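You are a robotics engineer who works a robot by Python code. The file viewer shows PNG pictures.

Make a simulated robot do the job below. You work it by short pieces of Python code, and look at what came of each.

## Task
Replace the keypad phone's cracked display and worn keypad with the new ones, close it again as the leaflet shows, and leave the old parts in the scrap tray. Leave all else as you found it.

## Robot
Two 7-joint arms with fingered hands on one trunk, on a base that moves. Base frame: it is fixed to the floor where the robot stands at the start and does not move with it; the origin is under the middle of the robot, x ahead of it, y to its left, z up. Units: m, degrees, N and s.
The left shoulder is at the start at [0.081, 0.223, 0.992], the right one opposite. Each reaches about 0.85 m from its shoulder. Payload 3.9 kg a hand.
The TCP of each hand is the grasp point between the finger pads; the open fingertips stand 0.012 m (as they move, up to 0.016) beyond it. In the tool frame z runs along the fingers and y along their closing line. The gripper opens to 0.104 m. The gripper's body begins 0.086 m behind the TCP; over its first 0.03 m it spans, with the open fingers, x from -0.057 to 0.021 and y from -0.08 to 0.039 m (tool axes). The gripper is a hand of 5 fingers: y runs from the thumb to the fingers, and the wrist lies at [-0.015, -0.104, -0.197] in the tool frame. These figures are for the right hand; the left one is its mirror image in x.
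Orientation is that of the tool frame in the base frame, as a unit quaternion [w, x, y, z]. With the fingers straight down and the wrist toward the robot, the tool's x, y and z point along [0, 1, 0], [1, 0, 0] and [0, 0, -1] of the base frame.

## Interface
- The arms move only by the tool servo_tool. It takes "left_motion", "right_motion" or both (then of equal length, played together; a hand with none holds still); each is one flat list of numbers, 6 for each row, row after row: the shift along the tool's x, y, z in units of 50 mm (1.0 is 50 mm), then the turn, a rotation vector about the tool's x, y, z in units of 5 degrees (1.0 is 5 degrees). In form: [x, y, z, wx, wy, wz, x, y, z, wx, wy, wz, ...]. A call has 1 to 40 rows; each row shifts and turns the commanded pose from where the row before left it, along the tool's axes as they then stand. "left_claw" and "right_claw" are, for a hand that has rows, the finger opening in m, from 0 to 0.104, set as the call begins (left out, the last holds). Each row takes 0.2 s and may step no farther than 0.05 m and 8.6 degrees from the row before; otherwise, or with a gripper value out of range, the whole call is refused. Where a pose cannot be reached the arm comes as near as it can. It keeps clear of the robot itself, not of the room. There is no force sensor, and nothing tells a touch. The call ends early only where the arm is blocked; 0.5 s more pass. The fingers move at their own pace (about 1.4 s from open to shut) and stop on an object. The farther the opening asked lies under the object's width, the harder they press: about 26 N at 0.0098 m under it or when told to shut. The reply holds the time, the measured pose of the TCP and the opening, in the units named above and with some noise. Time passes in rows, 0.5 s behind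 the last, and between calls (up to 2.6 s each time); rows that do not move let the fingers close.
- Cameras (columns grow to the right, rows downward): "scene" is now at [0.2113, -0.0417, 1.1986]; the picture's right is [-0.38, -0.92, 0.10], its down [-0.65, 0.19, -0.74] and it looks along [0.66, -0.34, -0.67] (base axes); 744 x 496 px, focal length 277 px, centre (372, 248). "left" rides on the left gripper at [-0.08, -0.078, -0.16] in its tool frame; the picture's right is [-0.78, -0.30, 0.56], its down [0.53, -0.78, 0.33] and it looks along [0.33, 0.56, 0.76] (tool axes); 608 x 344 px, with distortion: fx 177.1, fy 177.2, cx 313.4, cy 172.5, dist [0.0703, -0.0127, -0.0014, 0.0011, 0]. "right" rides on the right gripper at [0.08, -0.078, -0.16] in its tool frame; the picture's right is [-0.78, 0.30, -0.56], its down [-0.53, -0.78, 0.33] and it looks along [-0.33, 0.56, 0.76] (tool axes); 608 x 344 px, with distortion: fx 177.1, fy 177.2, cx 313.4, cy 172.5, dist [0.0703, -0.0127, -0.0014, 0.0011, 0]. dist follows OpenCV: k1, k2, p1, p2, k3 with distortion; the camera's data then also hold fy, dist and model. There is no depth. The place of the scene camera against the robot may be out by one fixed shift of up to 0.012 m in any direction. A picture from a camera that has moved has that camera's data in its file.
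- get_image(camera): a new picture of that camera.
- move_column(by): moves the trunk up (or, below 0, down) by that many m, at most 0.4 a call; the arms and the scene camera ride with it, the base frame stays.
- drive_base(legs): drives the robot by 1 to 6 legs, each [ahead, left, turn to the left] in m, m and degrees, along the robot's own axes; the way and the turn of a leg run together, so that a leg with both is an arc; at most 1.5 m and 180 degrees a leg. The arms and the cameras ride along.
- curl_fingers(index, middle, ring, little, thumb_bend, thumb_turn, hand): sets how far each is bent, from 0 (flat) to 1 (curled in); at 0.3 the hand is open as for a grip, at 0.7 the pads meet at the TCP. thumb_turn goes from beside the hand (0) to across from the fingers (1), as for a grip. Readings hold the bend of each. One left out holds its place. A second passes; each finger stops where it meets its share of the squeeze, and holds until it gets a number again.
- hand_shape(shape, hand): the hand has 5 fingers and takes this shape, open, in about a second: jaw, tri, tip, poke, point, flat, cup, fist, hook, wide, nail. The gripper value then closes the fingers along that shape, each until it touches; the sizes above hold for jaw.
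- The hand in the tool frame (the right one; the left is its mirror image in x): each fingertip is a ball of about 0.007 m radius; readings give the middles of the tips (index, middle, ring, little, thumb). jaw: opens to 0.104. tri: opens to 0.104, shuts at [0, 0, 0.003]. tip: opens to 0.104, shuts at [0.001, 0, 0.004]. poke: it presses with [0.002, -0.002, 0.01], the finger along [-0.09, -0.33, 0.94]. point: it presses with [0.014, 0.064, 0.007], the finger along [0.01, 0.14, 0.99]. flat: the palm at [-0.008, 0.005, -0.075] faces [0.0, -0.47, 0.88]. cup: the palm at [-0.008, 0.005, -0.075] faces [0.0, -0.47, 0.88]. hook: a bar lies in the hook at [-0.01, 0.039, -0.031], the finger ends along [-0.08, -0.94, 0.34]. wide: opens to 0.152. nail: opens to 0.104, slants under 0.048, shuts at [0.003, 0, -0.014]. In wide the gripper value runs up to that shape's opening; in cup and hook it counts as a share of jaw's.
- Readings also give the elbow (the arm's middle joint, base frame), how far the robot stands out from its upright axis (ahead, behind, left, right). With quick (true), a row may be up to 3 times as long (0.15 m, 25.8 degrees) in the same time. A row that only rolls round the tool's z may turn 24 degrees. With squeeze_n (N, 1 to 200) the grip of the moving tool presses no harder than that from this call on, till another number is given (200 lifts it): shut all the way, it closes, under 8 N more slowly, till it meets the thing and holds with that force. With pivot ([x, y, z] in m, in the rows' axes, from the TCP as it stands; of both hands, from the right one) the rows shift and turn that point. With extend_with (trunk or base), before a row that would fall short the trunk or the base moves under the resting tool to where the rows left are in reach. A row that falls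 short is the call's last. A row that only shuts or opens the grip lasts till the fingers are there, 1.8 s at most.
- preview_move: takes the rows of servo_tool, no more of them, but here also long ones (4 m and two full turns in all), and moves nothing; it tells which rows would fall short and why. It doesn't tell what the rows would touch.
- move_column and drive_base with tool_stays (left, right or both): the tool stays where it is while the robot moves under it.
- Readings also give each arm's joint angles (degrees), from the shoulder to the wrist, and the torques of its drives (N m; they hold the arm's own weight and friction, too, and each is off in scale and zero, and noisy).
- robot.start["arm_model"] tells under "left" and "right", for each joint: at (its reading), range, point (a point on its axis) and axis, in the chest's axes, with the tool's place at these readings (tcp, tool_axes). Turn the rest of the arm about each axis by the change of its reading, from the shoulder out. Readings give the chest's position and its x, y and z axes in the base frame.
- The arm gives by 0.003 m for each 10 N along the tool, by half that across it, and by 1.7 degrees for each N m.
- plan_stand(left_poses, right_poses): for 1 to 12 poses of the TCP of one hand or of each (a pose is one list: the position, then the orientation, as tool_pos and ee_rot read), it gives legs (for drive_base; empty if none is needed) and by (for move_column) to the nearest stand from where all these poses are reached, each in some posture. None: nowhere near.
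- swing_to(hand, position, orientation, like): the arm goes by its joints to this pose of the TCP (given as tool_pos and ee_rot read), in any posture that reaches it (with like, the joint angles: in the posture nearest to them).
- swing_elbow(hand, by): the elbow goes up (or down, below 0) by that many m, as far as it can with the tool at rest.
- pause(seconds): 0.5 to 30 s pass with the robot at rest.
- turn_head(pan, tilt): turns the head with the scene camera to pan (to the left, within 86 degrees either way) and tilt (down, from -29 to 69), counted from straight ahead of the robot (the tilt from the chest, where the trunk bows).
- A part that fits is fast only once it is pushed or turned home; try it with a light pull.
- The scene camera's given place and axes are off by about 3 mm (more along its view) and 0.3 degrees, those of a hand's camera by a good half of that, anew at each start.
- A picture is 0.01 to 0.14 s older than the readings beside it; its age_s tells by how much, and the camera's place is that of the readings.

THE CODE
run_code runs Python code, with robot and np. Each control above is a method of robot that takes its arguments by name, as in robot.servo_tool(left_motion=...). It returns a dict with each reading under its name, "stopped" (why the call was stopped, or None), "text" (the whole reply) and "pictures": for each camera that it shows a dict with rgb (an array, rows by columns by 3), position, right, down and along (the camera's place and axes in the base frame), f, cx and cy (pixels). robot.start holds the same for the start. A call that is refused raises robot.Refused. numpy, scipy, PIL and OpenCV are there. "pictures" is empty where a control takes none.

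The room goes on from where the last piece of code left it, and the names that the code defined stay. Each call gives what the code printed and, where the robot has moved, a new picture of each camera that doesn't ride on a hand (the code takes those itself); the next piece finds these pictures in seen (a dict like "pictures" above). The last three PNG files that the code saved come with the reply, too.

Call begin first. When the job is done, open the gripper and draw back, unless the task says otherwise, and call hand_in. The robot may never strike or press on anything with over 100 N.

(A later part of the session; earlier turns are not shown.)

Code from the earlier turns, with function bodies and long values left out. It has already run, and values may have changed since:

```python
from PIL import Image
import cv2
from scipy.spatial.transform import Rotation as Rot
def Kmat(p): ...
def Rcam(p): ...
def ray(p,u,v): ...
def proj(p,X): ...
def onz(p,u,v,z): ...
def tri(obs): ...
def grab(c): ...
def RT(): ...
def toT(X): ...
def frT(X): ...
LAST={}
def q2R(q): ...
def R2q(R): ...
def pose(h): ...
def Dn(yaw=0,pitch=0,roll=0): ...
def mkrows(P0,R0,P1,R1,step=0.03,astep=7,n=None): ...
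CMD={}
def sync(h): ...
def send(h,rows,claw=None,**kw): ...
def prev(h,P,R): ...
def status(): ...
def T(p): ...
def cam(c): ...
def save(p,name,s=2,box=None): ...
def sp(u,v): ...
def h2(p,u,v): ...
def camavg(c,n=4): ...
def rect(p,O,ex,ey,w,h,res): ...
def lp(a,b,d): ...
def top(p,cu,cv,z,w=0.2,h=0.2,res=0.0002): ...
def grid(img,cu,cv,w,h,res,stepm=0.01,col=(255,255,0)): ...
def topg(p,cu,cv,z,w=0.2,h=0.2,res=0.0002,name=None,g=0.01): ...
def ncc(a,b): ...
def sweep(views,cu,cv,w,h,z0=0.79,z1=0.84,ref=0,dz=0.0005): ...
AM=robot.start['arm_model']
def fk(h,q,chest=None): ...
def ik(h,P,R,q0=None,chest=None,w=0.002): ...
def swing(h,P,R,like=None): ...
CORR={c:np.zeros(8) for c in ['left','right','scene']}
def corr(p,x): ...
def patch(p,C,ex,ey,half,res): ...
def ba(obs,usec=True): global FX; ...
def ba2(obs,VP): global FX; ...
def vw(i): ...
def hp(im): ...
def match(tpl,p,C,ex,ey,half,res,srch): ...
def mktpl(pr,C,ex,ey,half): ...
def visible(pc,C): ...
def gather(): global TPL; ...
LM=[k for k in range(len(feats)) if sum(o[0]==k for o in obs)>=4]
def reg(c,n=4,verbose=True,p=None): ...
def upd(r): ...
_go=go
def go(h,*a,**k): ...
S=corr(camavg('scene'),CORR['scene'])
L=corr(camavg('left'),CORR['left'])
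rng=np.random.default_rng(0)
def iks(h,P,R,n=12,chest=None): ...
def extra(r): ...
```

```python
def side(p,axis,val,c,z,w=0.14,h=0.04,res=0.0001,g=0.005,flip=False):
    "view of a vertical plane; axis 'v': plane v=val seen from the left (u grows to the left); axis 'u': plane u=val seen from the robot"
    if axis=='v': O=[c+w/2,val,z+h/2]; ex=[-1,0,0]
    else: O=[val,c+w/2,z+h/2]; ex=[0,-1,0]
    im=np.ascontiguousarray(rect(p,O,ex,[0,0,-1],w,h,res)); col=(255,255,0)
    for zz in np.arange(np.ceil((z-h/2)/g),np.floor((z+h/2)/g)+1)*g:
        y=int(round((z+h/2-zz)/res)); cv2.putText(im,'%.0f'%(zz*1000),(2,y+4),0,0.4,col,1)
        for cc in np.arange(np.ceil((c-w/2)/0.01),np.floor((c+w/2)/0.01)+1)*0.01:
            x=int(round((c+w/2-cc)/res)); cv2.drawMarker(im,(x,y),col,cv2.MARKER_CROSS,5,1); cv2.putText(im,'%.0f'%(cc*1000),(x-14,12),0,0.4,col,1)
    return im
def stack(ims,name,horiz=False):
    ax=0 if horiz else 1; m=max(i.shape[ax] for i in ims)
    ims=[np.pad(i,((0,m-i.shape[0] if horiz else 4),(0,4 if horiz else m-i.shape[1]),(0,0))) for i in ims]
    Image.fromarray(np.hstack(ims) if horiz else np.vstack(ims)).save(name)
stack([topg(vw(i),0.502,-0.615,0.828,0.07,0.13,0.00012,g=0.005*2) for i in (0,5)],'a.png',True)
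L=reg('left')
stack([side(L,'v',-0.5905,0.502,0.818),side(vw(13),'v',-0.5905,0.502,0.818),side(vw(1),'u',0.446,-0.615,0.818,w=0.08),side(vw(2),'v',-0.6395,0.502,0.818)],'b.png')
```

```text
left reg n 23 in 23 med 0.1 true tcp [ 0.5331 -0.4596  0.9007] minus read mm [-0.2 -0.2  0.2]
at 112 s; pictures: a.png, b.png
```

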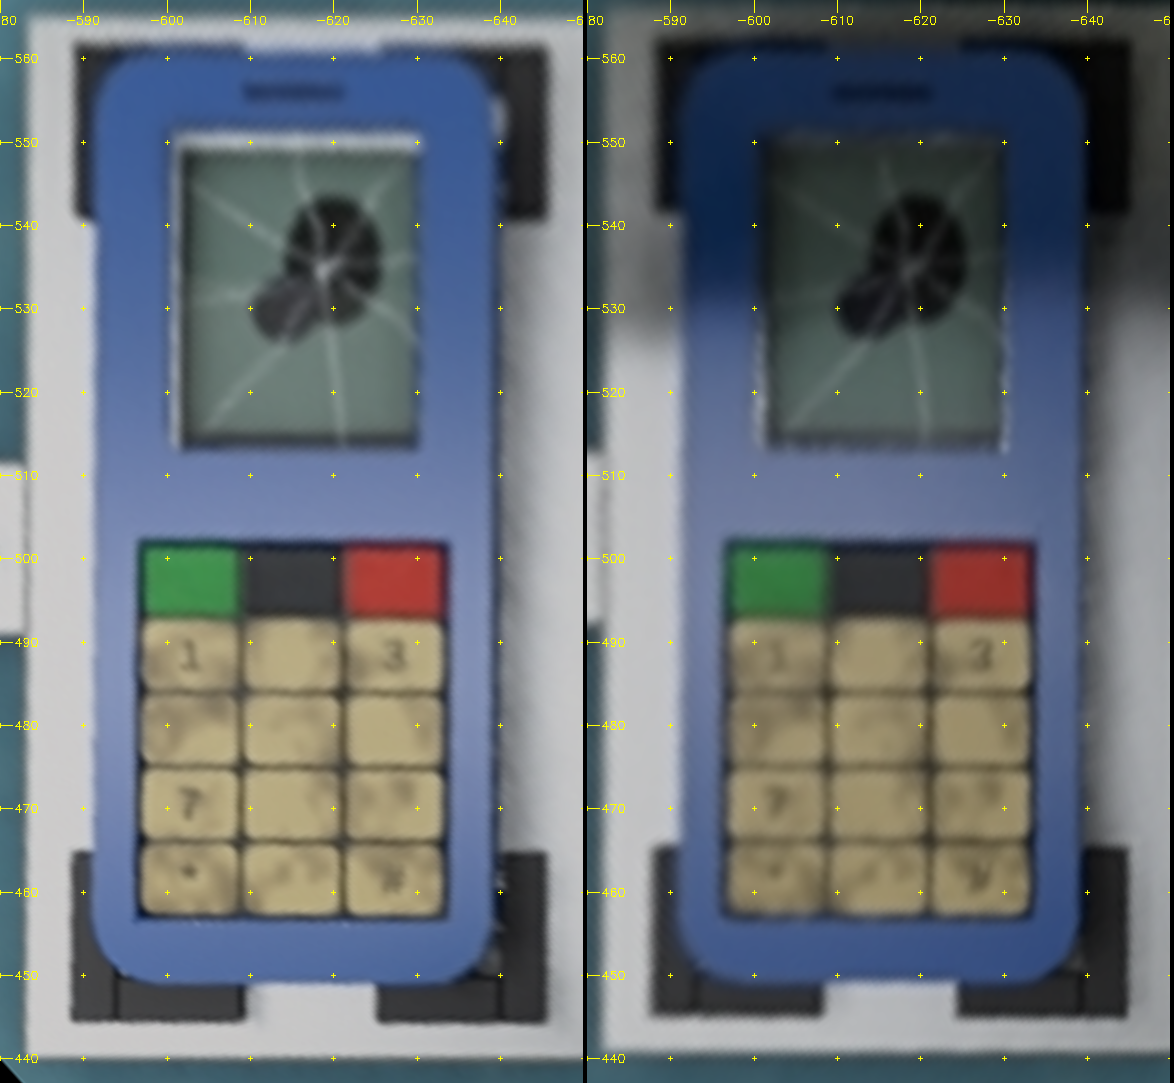

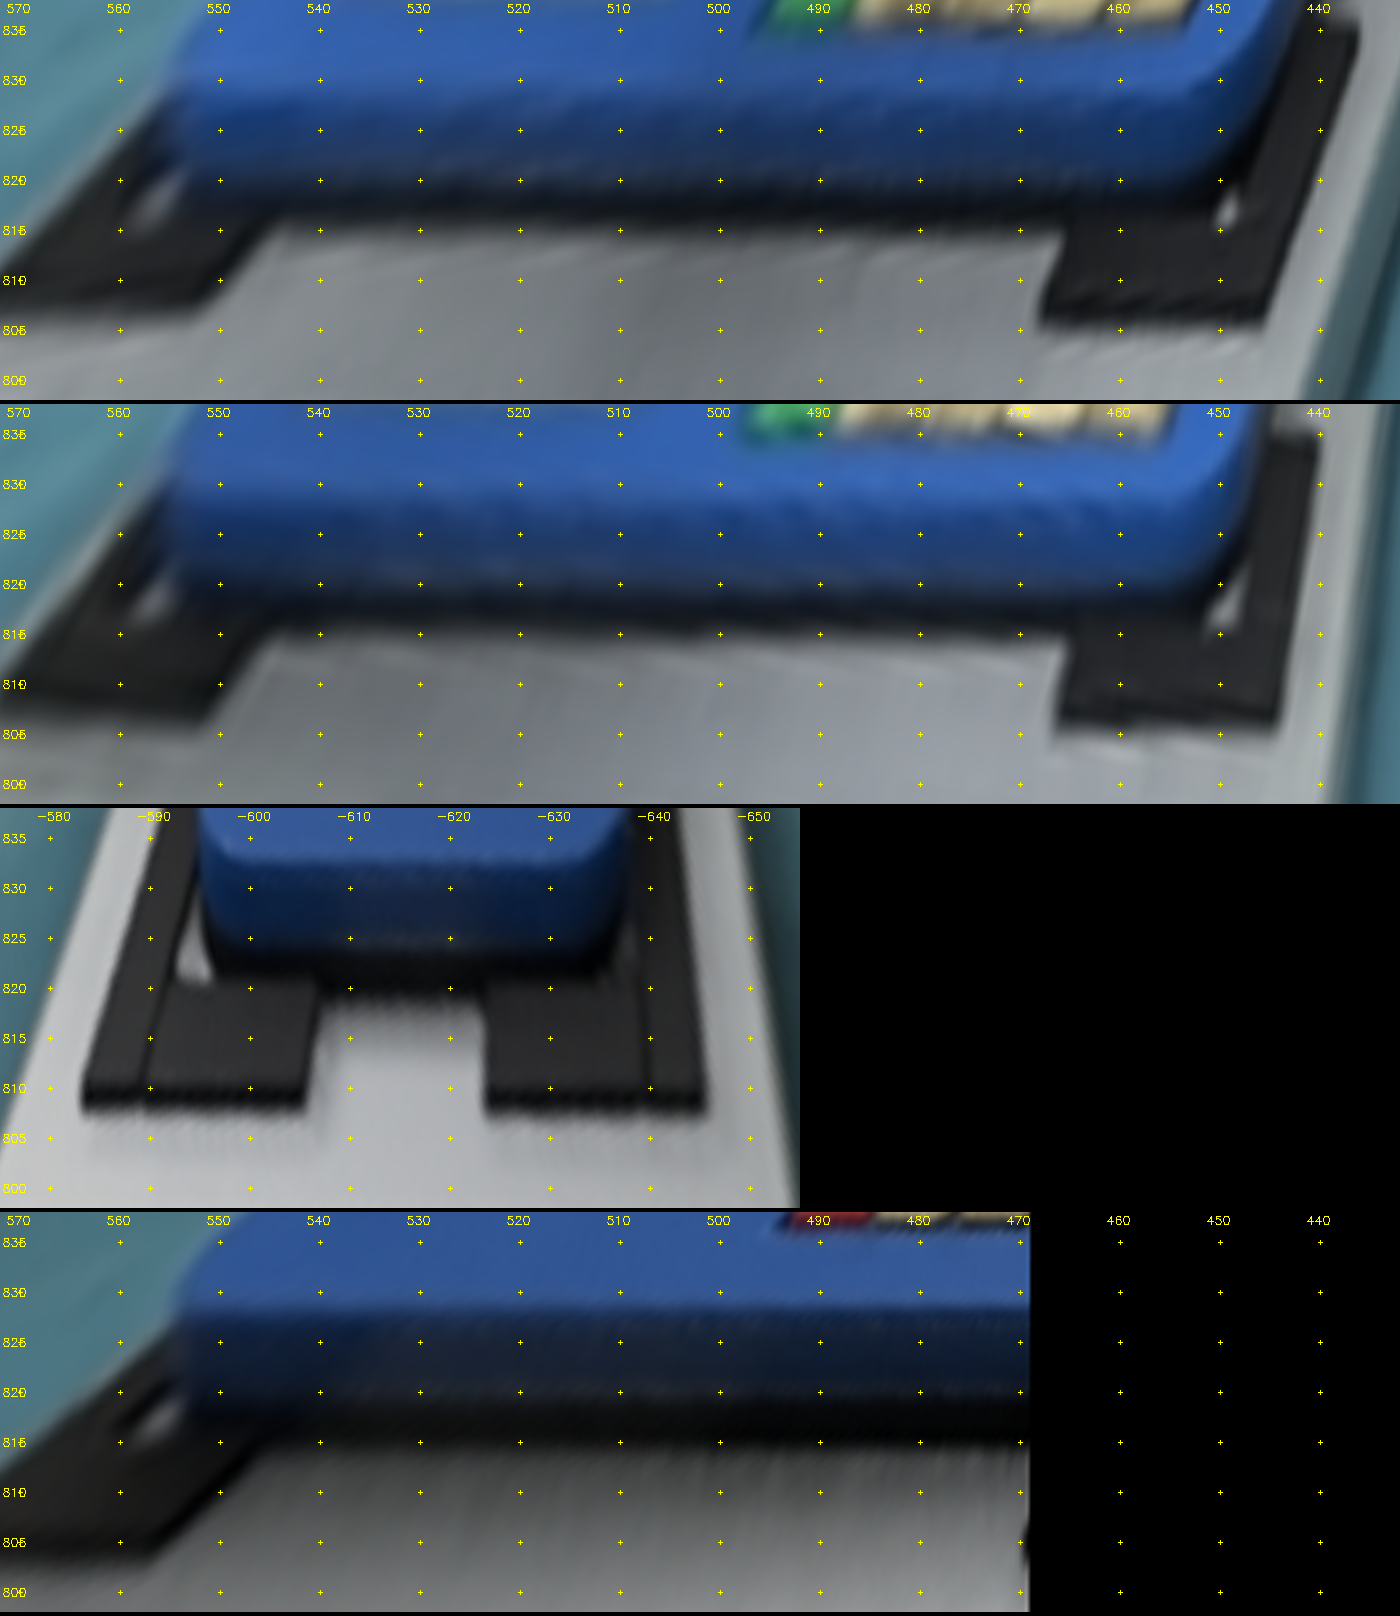

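```python
LM=[k for k in LM if k not in (0,1,2,3,4)]
def fine(h,P,R,n=3,tol=0.0004,usereg=True):
    "bring the true TCP to P,R in free air"
    P=np.array(P,float)
    for i in range(n):
        q=reg(h,n=2,verbose=False) if usereg else {}
        Pt,Rt=q['tcp'] if 'tcp' in q else pose(h)
        e=P-Pt; er=Rot.from_matrix(R@Rt.T)
        if np.linalg.norm(e)<tol and np.degrees(er.magnitude())<0.3: break
        go(h,CMD[h][0]+e,er.as_matrix()@CMD[h][1],wait=2,verbose=False)
    else:
        q=reg(h,n=2,verbose=False) if usereg else {}
        Pt,Rt=q['tcp'] if 'tcp' in q else pose(h)
    print(h,'true',Pt,'err mm',((Pt-P)*1000).round(1),np.degrees(Rot.from_matrix(Rt@R.T).as_rotvec()).round(2))
    return q
def tips(h,q=None):
    P,Rr=q['tcp'] if q is not None and 'tcp' in q else pose(h)
    return P+np.array(LAST[h+'_fingertips'])@Rr.T
def crop(p,X,hw=70,hh=50,s=5,marks=None):
    c=proj(p,X)[0]; M=np.array([[s,0,(hw-c[0])*s],[0,s,(hh-c[1])*s]])
    im=cv2.warpAffine(p['rgb'],M,(int(2*hw*s),int(2*hh*s)),flags=cv2.INTER_CUBIC)
    if marks is not None:
        for uv in proj(p,marks): cv2.drawMarker(im,tuple(int(round(x)) for x in M@np.r_[uv,1]),(255,0,255),cv2.MARKER_CROSS,9,1)
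    return im
def look(p,X,w=0.12,h=0.08,res=0.00016,marks=None):
    "upright virtual view from the camera's place toward X"
    X=np.array(X,float); d=X-p['position']; d/=np.linalg.norm(d); ex=np.cross(d,[0,0,1.]); ex/=np.linalg.norm(ex); ey=np.cross(d,ex)
    O=X-ex*w/2-ey*h/2; im=np.ascontiguousarray(rect(p,O,ex,ey,w,h,res))
    if marks is not None:
        for m in np.atleast_2d(marks):
            r=m-p['position']; Y=p['position']+r*((X-p['position'])@d)/(r@d)-O
            cv2.drawMarker(im,(int(round(Y@ex/res)),int(round(Y@ey/res))),(255,0,255),cv2.MARKER_CROSS,9,1)
    return im
PH=np.array([0.505,-0.6152]); RP=Dn(89.8)
go('right',[*PH,0.86],RP,claw=0.066,wait=2)
fine('right',[*PH,0.845],RP)
go('right',d=[0,0,-0.017],step=0.005,wait=2)
R=fine('right',[*PH,0.828],RP);L=reg('left')
print(tips('right',R))
stack([look(p,[*PH,0.825],0.16,0.11,marks=tips('right',R)[[0,1,4]]) for p in (L,R)],'a.png')
```

```text
right at [ 0.5069 -0.6128  0.8594] err mm [ 1.9  2.4 -0.6] deg [0.1 0.1 0.1] gap 0.0645
right true [ 0.5058 -0.6164  0.8447] err mm [ 0.8 -1.2 -0.3] [ 0.31  0.23 -0.45]
right at [ 0.5051 -0.6164  0.8278] err mm [-0.2  0.5 -0.8] deg [ 0.2  0.  -0.1] gap 0.0645
right true [ 0.5058 -0.6163  0.8284] err mm [ 0.8 -1.1  0.4] [ 0.04 -0.07 -0.09]
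left reg n 16 in 16 med 0.08 true tcp [ 0.533  -0.4595  0.9008] minus read mm [-0.1 -0.1  0.3]
[[ 0.497  -0.576   0.8243]
 [ 0.5147 -0.5765  0.8242]
 [ 0.5307 -0.6233  0.8841]
 [ 0.5434 -0.6246  0.8902]
 [ 0.5063 -0.6577  0.8252]]
at 119 s; pictures: scene, a.png
```

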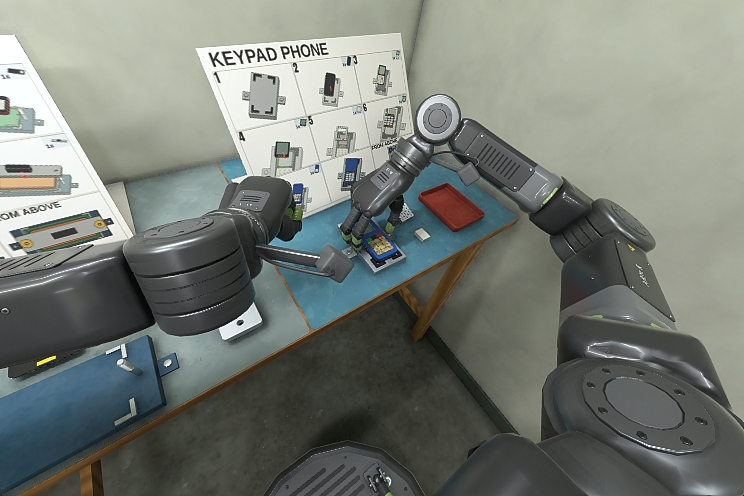

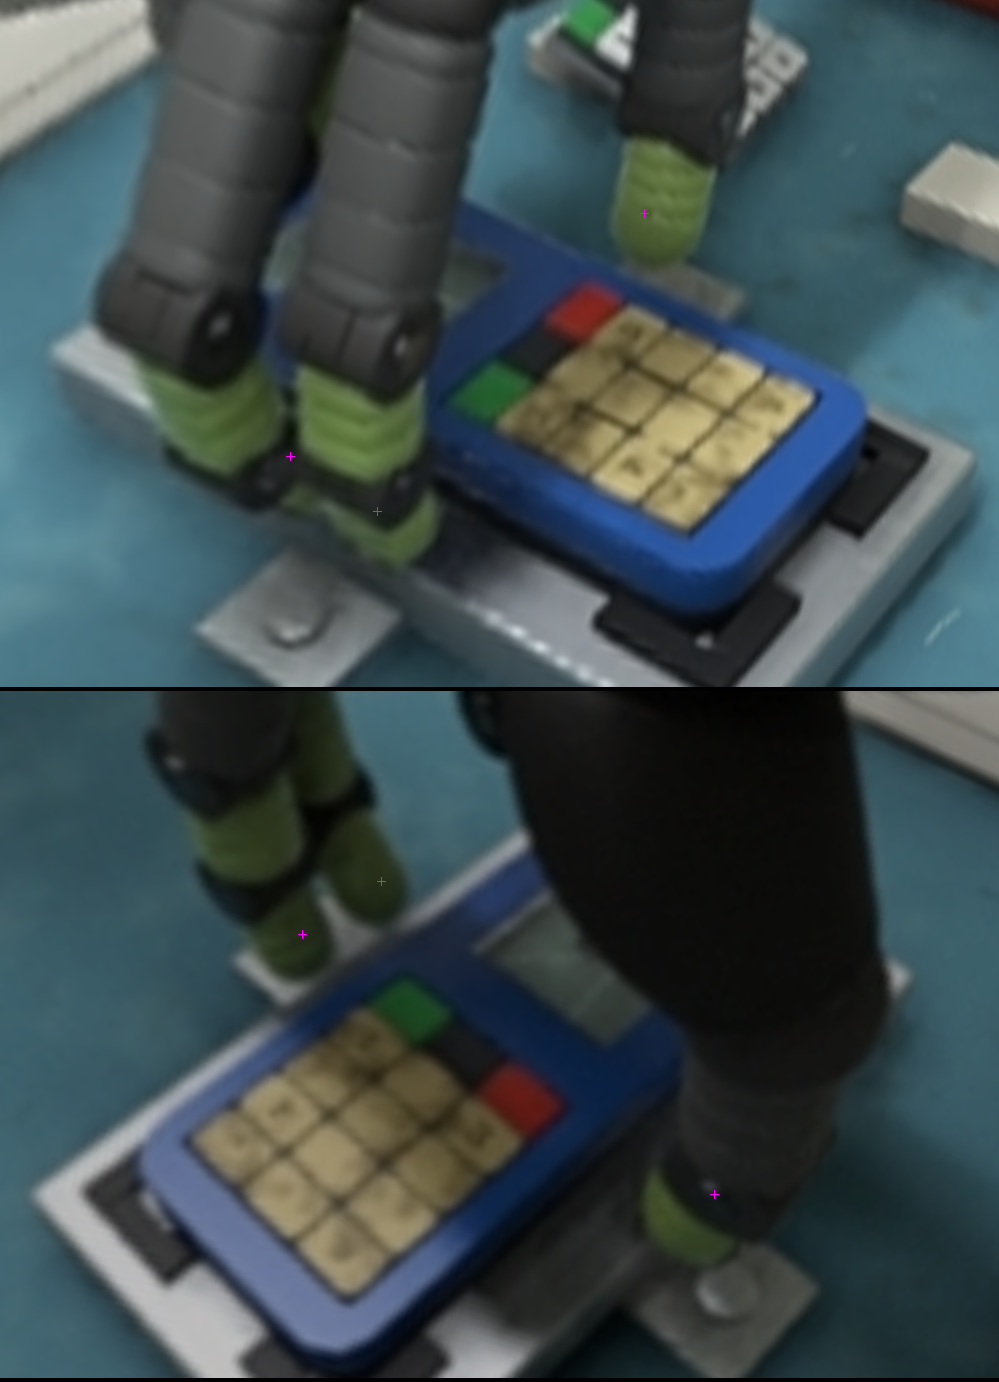

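```python
def show(name='a.png',X=None,w=0.16,h=0.11,res=0.00016,marks=None):
    global L,R
    L=reg('left');R=reg('right'); X=[*PH,0.825] if X is None else X
    stack([look(p,X,w,h,res,marks=marks) for p in (L,R)],name)
def tq(h='right'): return np.array(LAST[h+'_joint torques'])
go('right',d=[-0.0005,0.0012,0],wait=1)
go('right',claw=0.0,squeeze_n=20,wait=6)
print(LAST['right_fingertips'],tq())
for i in range(2):
    go('right',d=[0,0,0.002],wait=1); print(tq())
show()
```

```text
right at [ 0.504  -0.6157  0.8296] err mm [0.9 0.1 0.2] deg [ 0.1 -0.2 -0.2] gap 0.0646
right at [ 0.5038 -0.6155  0.8295] err mm [0.7 0.3 0.1] deg [ 0.3 -0.3 -0.1] gap 0.0404
[[0.0079, 0.0296, 0.0039], [-0.0094, 0.0294, 0.0038], [-0.025, -0.0063, -0.0649], [-0.0373, -0.0057, -0.07], [0.0002, -0.0282, 0.0033]] [11.54  5.13 10.17  0.72  0.46  0.36 -0.02]
right at [ 0.5039 -0.6156  0.83  ] err mm [ 0.8  0.2 -1.4] deg [ 0.3 -0.2 -0.1] gap 0.0403
[13.67  5.52 11.67  0.63  1.02  0.34 -0.02]
right at [ 0.504  -0.6159  0.8344] err mm [ 0.9 -0.1  1. ] deg [ 0.3 -0.2 -0.1] gap 0.04
[11.65  4.67  9.31  0.78  0.83  0.34  0.02]
left reg n 16 in 16 med 0.07 true tcp [ 0.5328 -0.4596  0.9012] minus read mm [-0.1 -0.1  0.3]
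right reg n 10 in 8 med 0.19 true tcp [ 0.5046 -0.6154  0.8339] minus read mm [ 0.6  0.5 -0.5]
at 123 s; pictures: scene, a.png
```

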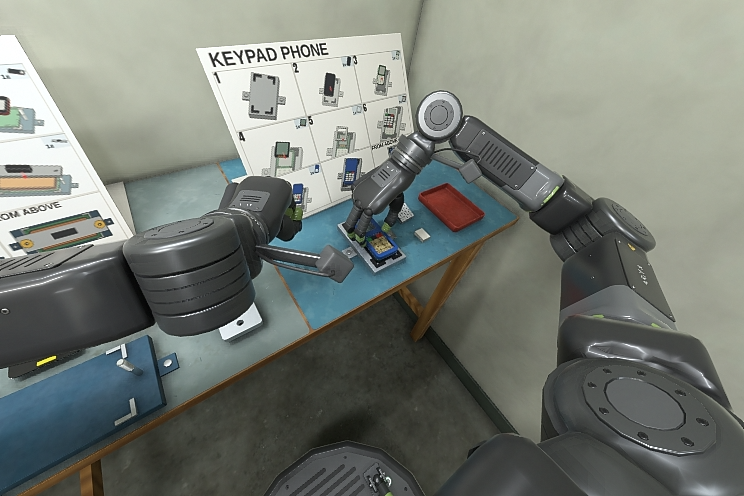

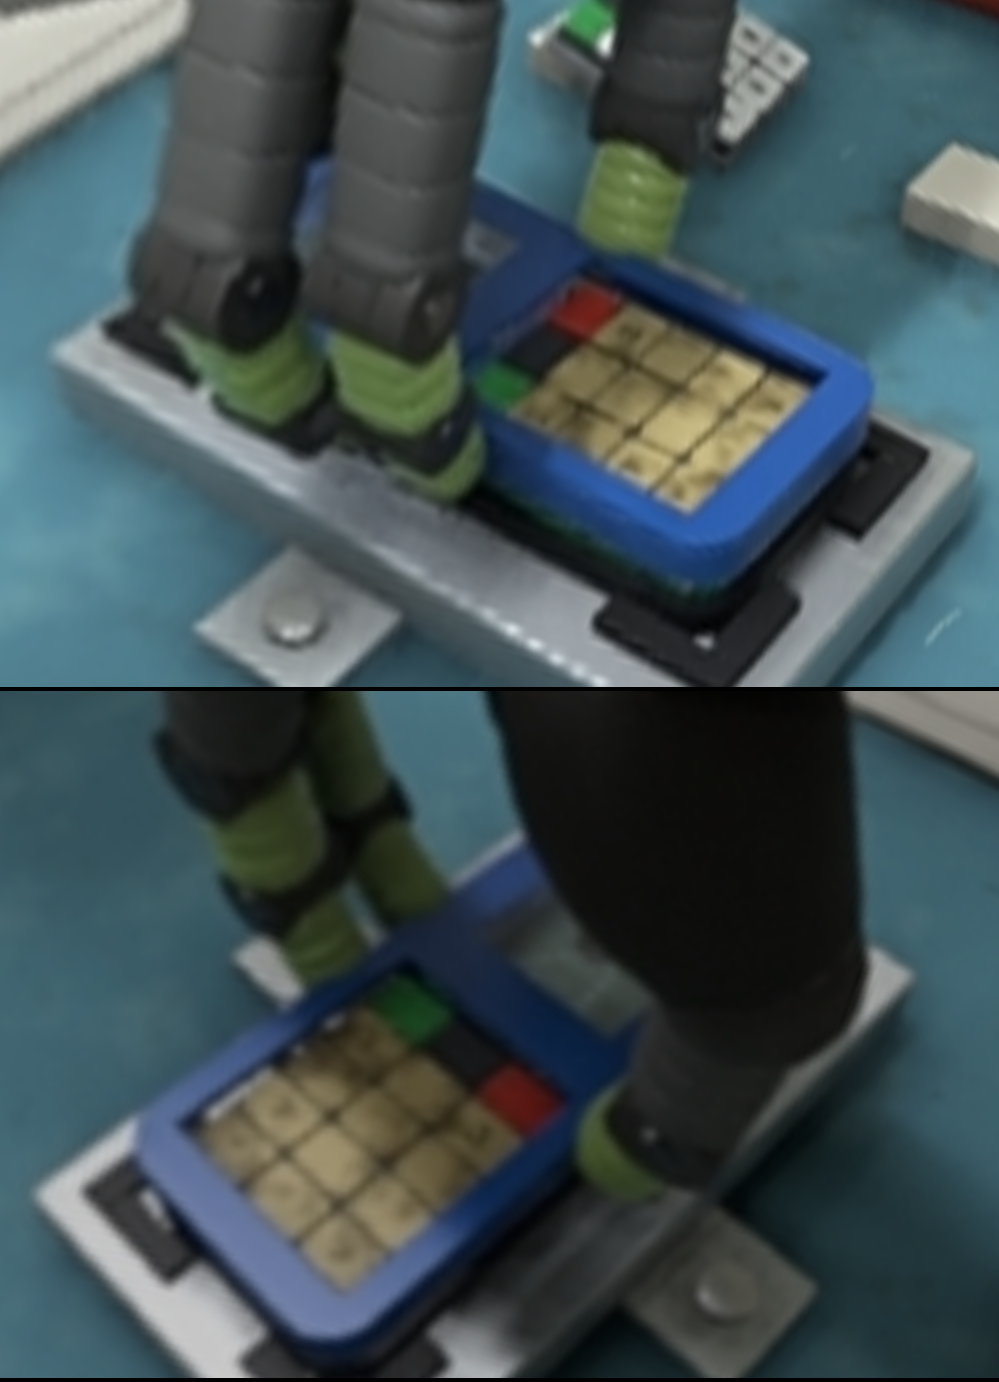

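```python
go('right',d=[0,0,0.012],step=0.003)
go('right',d=[0,0,0.025],step=0.008,wait=1)
show('a.png',[*PH,0.84],0.17,0.13,0.0002)
go('left',[0.53,-0.33,0.93],Dn(-30,20))
go('right',d=[0.0,0.13,0],step=0.02,wait=2)
L=reg('left');R=reg('right')
stack([topg(p,0.502,-0.615,0.822,0.07,0.13,0.00012) for p in (R,)],'b.png',True)
save(L,'c.png')
```

```text
right at [ 0.503  -0.6145  0.8458] err mm [-0.1  1.3  0.4] deg [ 0.2 -0.2 -0.1] gap 0.0402
right at [ 0.5035 -0.6161  0.8705] err mm [ 0.4 -0.3  0.1] deg [ 0.2 -0.2 -0.1] gap 0.0402
left reg n 16 in 16 med 0.11 true tcp [ 0.5331 -0.4595  0.9009] minus read mm [-0.2 -0.2  0.4]
right reg n 11 in 9 med 0.12 true tcp [ 0.5054 -0.6158  0.8711] minus read mm [1.9 0.3 0.6]
left at [ 0.5322 -0.3301  0.9312] err mm [ 2.2 -0.1  1.2] deg [-0.2 -0.   0.3] gap 0.0
right at [ 0.5034 -0.4855  0.8705] err mm [0.3 0.3 0.1] deg [ 0.1 -0.2 -0.1] gap 0.0402
left reg n 13 in 13 med 0.11 true tcp [ 0.5312 -0.3291  0.9314] minus read mm [-1.   0.7  0.5]
right reg n 5 in 5 med 0.2 true tcp [ 0.5032 -0.4867  0.8713] minus read mm [-0.2 -1.2  0.8]
at 129 s; pictures: scene, a.png, b.png, c.png
```

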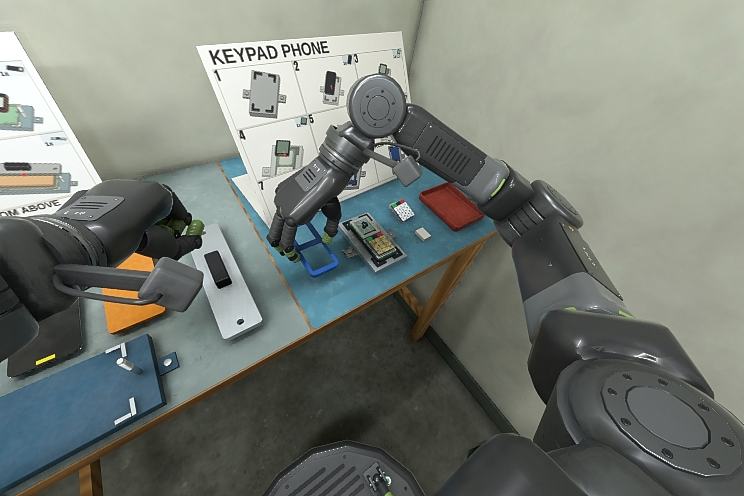

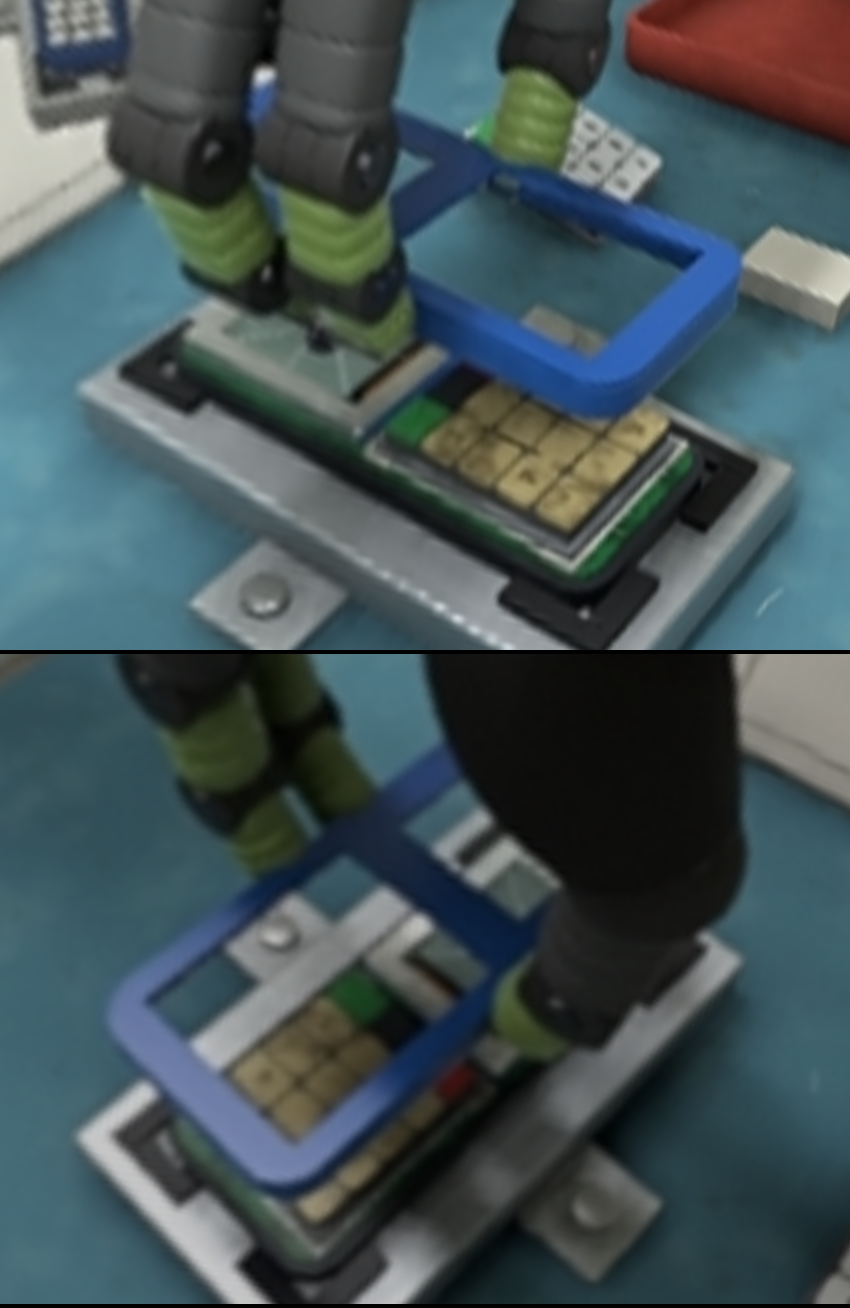

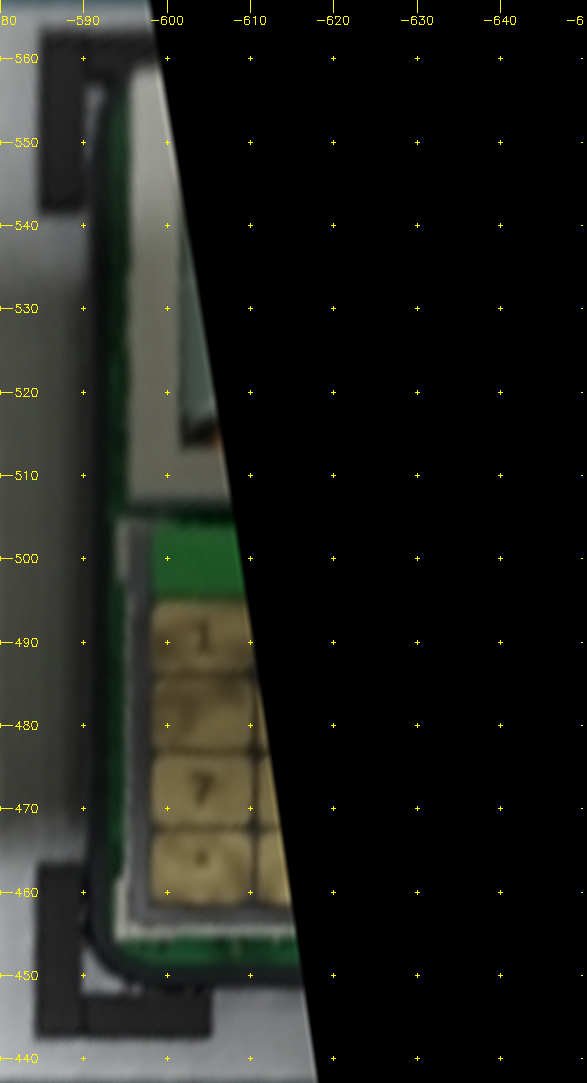

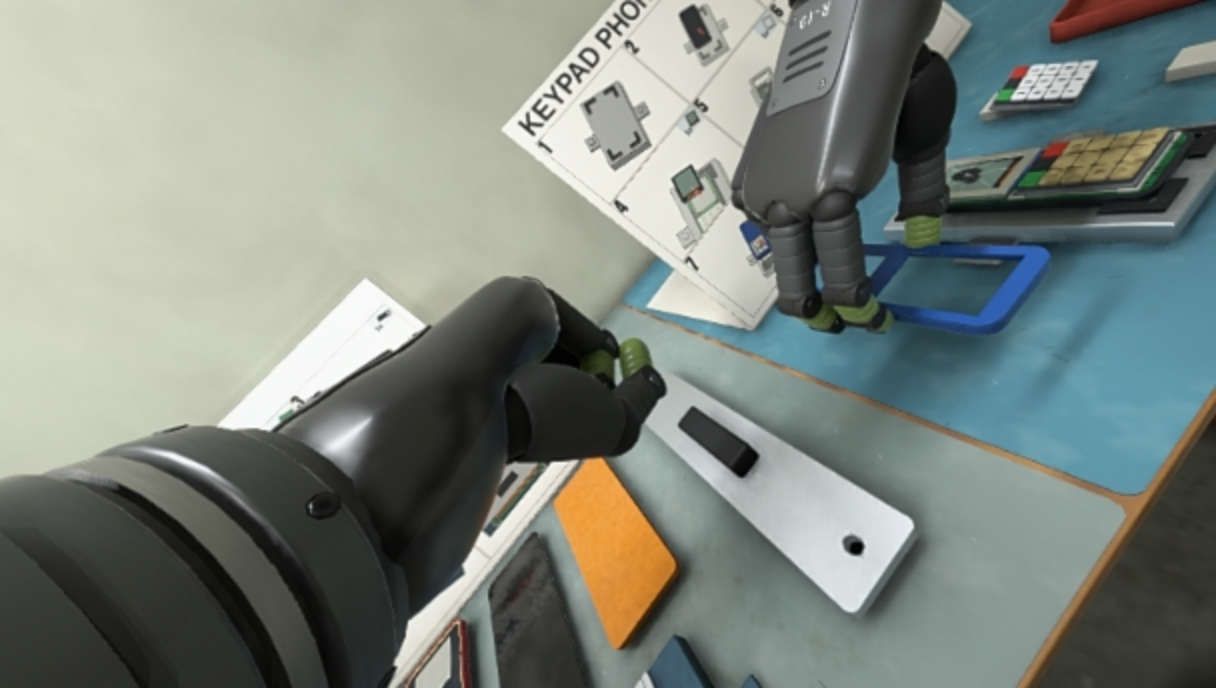

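```python
go('right',[0.53,-0.482,0.83],step=0.015,wait=1)
for z in [0.818,0.813,0.8115,0.810]:
    go('right',[0.53,-0.482,z],step=0.004,wait=1); print(tq())
show('a.png',[0.53,-0.482,0.805])
```

```text
right at [ 0.53   -0.481   0.8278] err mm [-0.   1.  -2.2] deg [ 0.2 -0.2 -0.1] gap 0.0402
right at [ 0.5295 -0.4809  0.8182] err mm [-0.5  1.1  0.2] deg [ 0.2 -0.2 -0.1] gap 0.0402
[13.82  3.19  9.72  1.58  0.61  0.69 -0.05]
right at [ 0.5302 -0.4824  0.8129] err mm [ 0.2 -0.4 -0.1] deg [ 0.2 -0.2 -0.1] gap 0.0402
[14.07  3.16  9.89  1.98  0.64  0.66  0.  ]
right at [ 0.5321 -0.4813  0.8121] err mm [2.1 0.7 0.6] deg [ 0.2 -0.2 -0.1] gap 0.0403
[13.57  3.02  9.17  1.64  0.56  0.54 -0.04]
right at [ 0.5318 -0.4809  0.812 ] err mm [1.8 1.1 2. ] deg [ 0.1 -0.3 -0.2] gap 0.0404
[12.69  2.09  7.31  1.65  0.48  0.14  0.02]
left reg n 15 in 14 med 0.11 true tcp [ 0.5311 -0.3289  0.9312] minus read mm [-1.1  0.6  0.4]
right reg n 5 in 4 med 0.18 true tcp [ 0.5315 -0.4797  0.8123] minus read mm [-0.3  1.2  0.3]
at 133 s; pictures: scene, a.png
```

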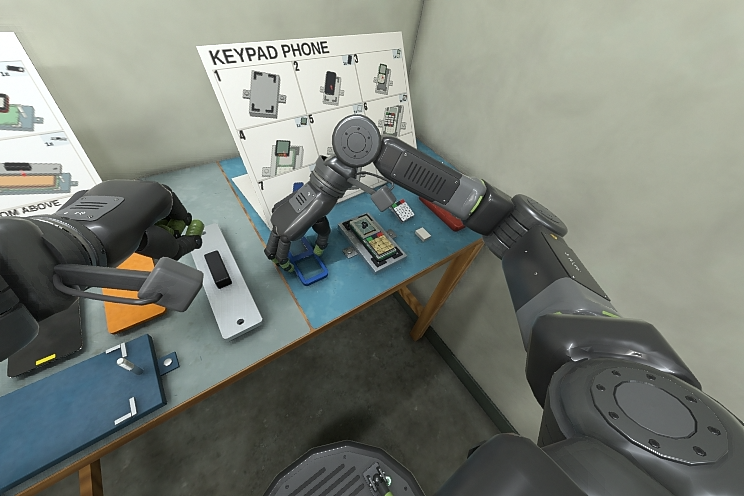

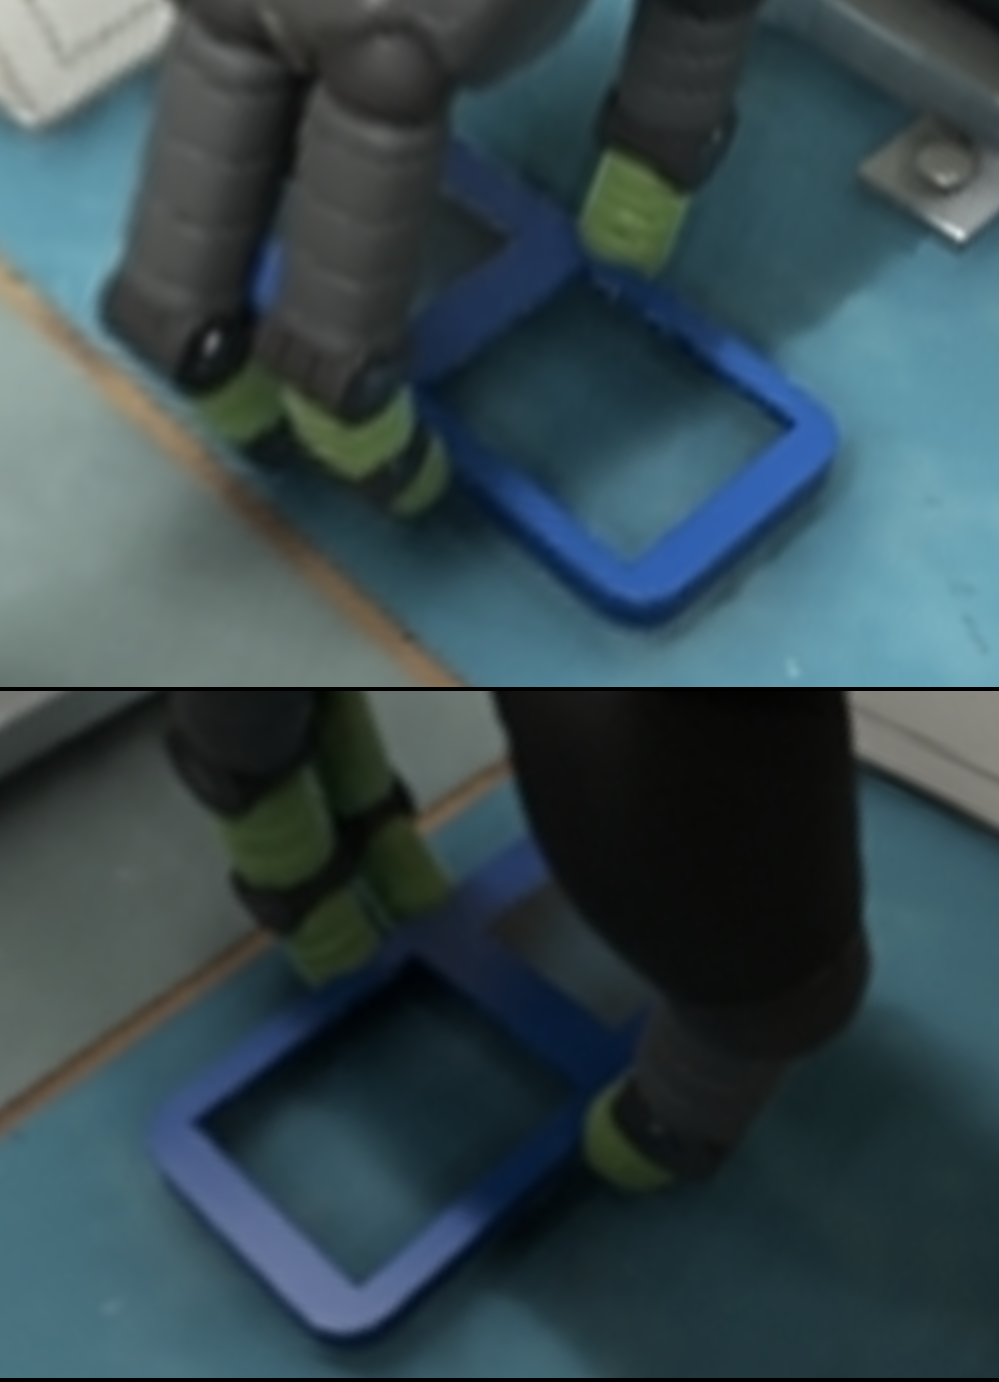

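```python
go('right',d=[0.001,0,0.002],wait=1)
go('right',claw=0.064,wait=4)
go('right',d=[0,0,0.06],step=0.012)
upd(robot.hand_shape(shape='tip',hand='right'))
go('right',[0.57,-0.57,0.875],Dn(90),claw=0.02,wait=3)
B1=reg('right')
go('right',[0.58,-0.60,0.865],Dn(90,20),wait=3)
B2=reg('right')
go('right',[0.56,-0.72,0.865],Dn(30,10),wait=3)
B3=reg('right')
go('left',[0.55,-0.53,0.875],Dn(-45,30),wait=3)
B4=reg('left')
stack([topg(p,0.505,-0.615,0.824,0.06,0.125,0.00012) for p in (B1,B2,B3)],'a.png',True)
stack([look(p,[0.505,-0.615,0.822],0.14,0.08,0.00013) for p in (B2,B4)],'b.png')
```

```text
right at [ 0.5321 -0.481   0.8121] err mm [1.1 1.  0.1] deg [ 0.2 -0.2 -0.2] gap 0.0404
right at [ 0.5322 -0.481   0.812 ] err mm [1.2 1.  0. ] deg [ 0.2 -0.2 -0.2] gap 0.0651
right at [ 0.5312 -0.4807  0.8721] err mm [0.2 1.3 0.1] deg [ 0.1 -0.1 -0.2] gap 0.064
right at [ 0.5707 -0.5694  0.8728] err mm [ 0.7  0.6 -2.2] deg [ 0.1 -0.  -0.2] gap 0.0191
right reg n 9 in 6 med 0.26 true tcp [ 0.5717 -0.5697  0.8727] minus read mm [ 0.9 -0.3 -0.1]
right at [ 0.5819 -0.6003  0.864 ] err mm [ 1.9 -0.3 -1. ] deg [ 0.2 -0.2 -0. ] gap 0.0196
right reg n 11 in 9 med 0.28 true tcp [ 0.5819 -0.5995  0.8637] minus read mm [ 0.   0.8 -0.3]
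right at [ 0.5594 -0.719   0.8641] err mm [-0.6  1.  -0.9] deg [0.1 0.2 0. ] gap 0.0196
right reg n 22 in 19 med 0.14 true tcp [ 0.5601 -0.7212  0.8641] minus read mm [ 0.7 -2.1 -0. ]
left at [ 0.5517 -0.5297  0.8747] err mm [ 1.7  0.3 -0.3] deg [ 0.2 -0.   0.6] gap 0.0
left reg n 15 in 15 med 0.1 true tcp [ 0.5522 -0.5299  0.875 ] minus read mm [ 0.5 -0.2  0.3]
at 146 s; pictures: scene, a.png, b.png
```

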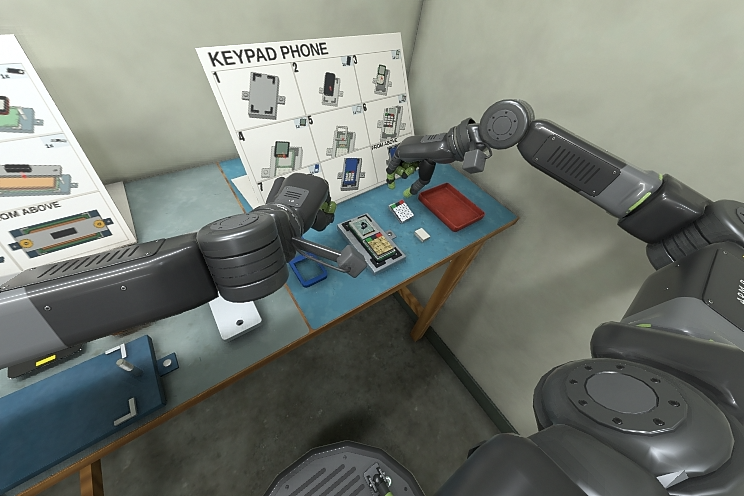

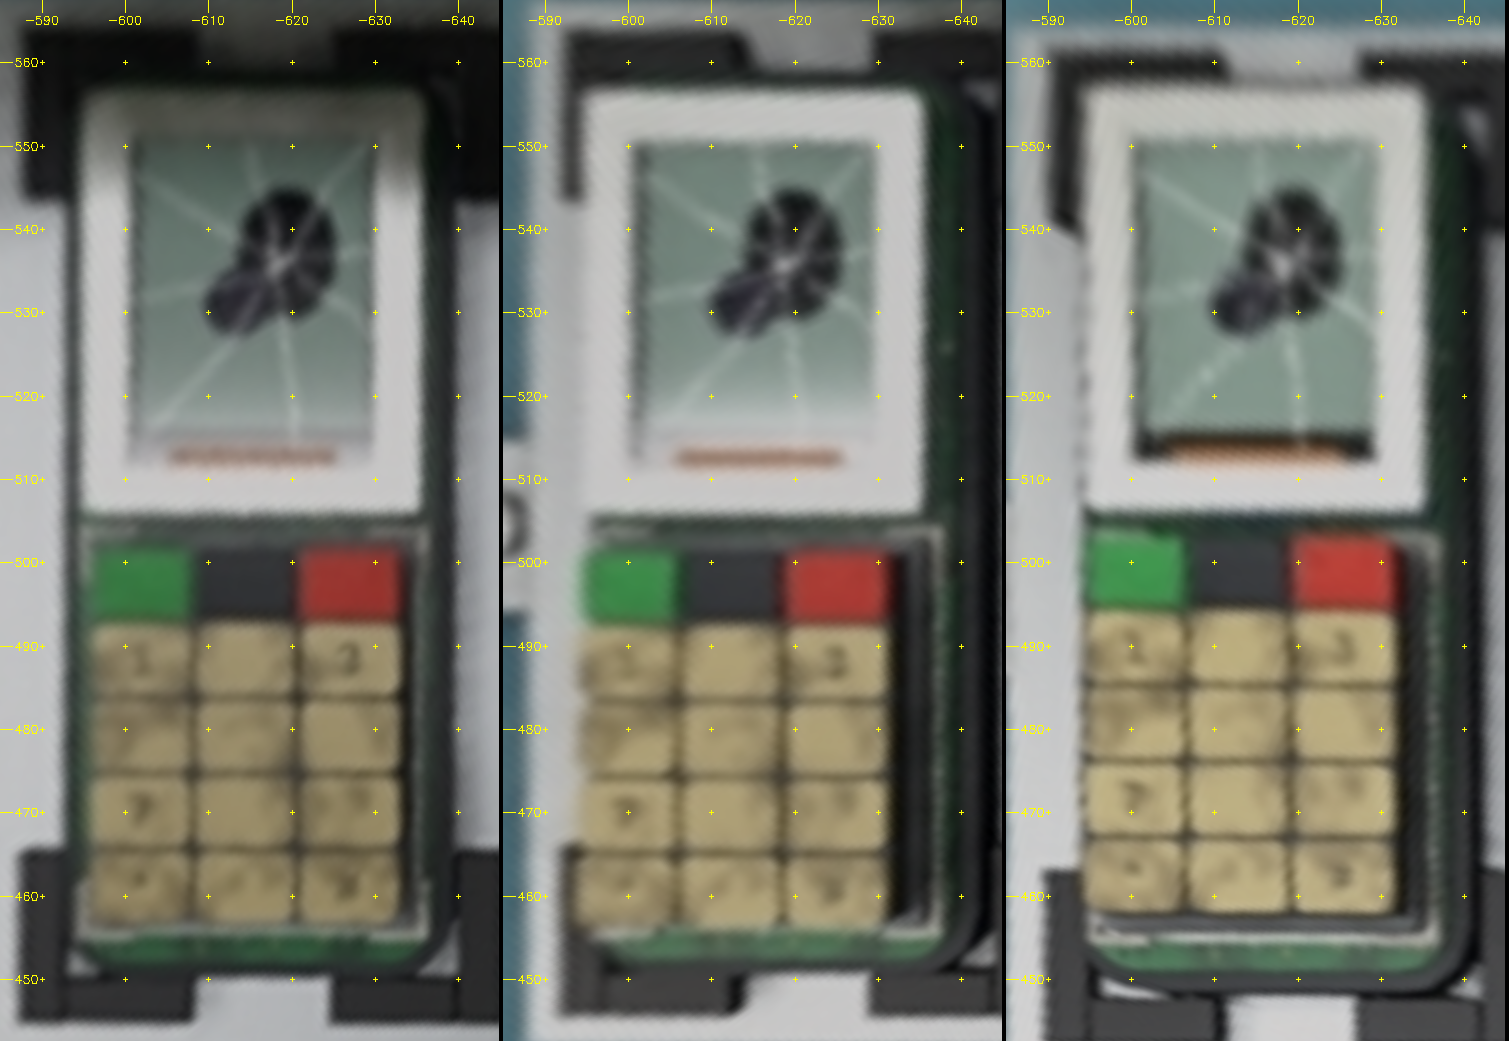

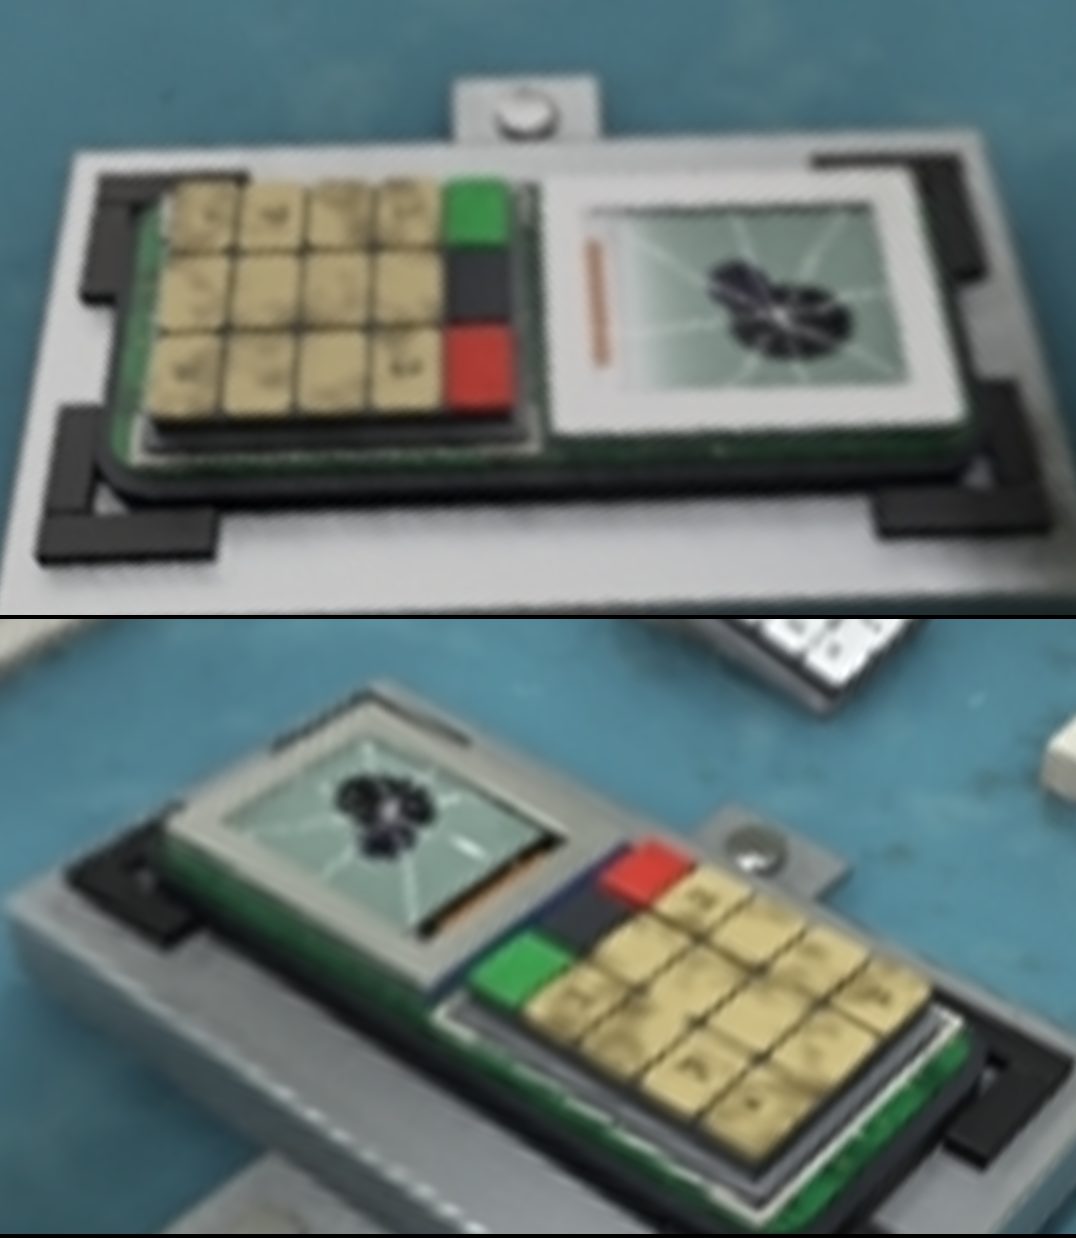

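```python
stack([side(B4,'v',-0.5948,0.505,0.822,w=0.125,h=0.022,res=0.00009,g=0.002),side(B2,'v',-0.6355,0.505,0.822,w=0.125,h=0.022,res=0.00009,g=0.002),side(B3,'u',0.4555,-0.615,0.822,w=0.06,h=0.022,res=0.00009,g=0.002)],'a.png')
for z in (0.825,0.822):
    stack([topg(p,0.505,-0.615,z,0.06,0.125,0.00012) for p in (B1,B2,B4)],'b.png' if z>0.823 else 'c.png',True)
```

```text
at 146 s; pictures: a.png, b.png, c.png
```

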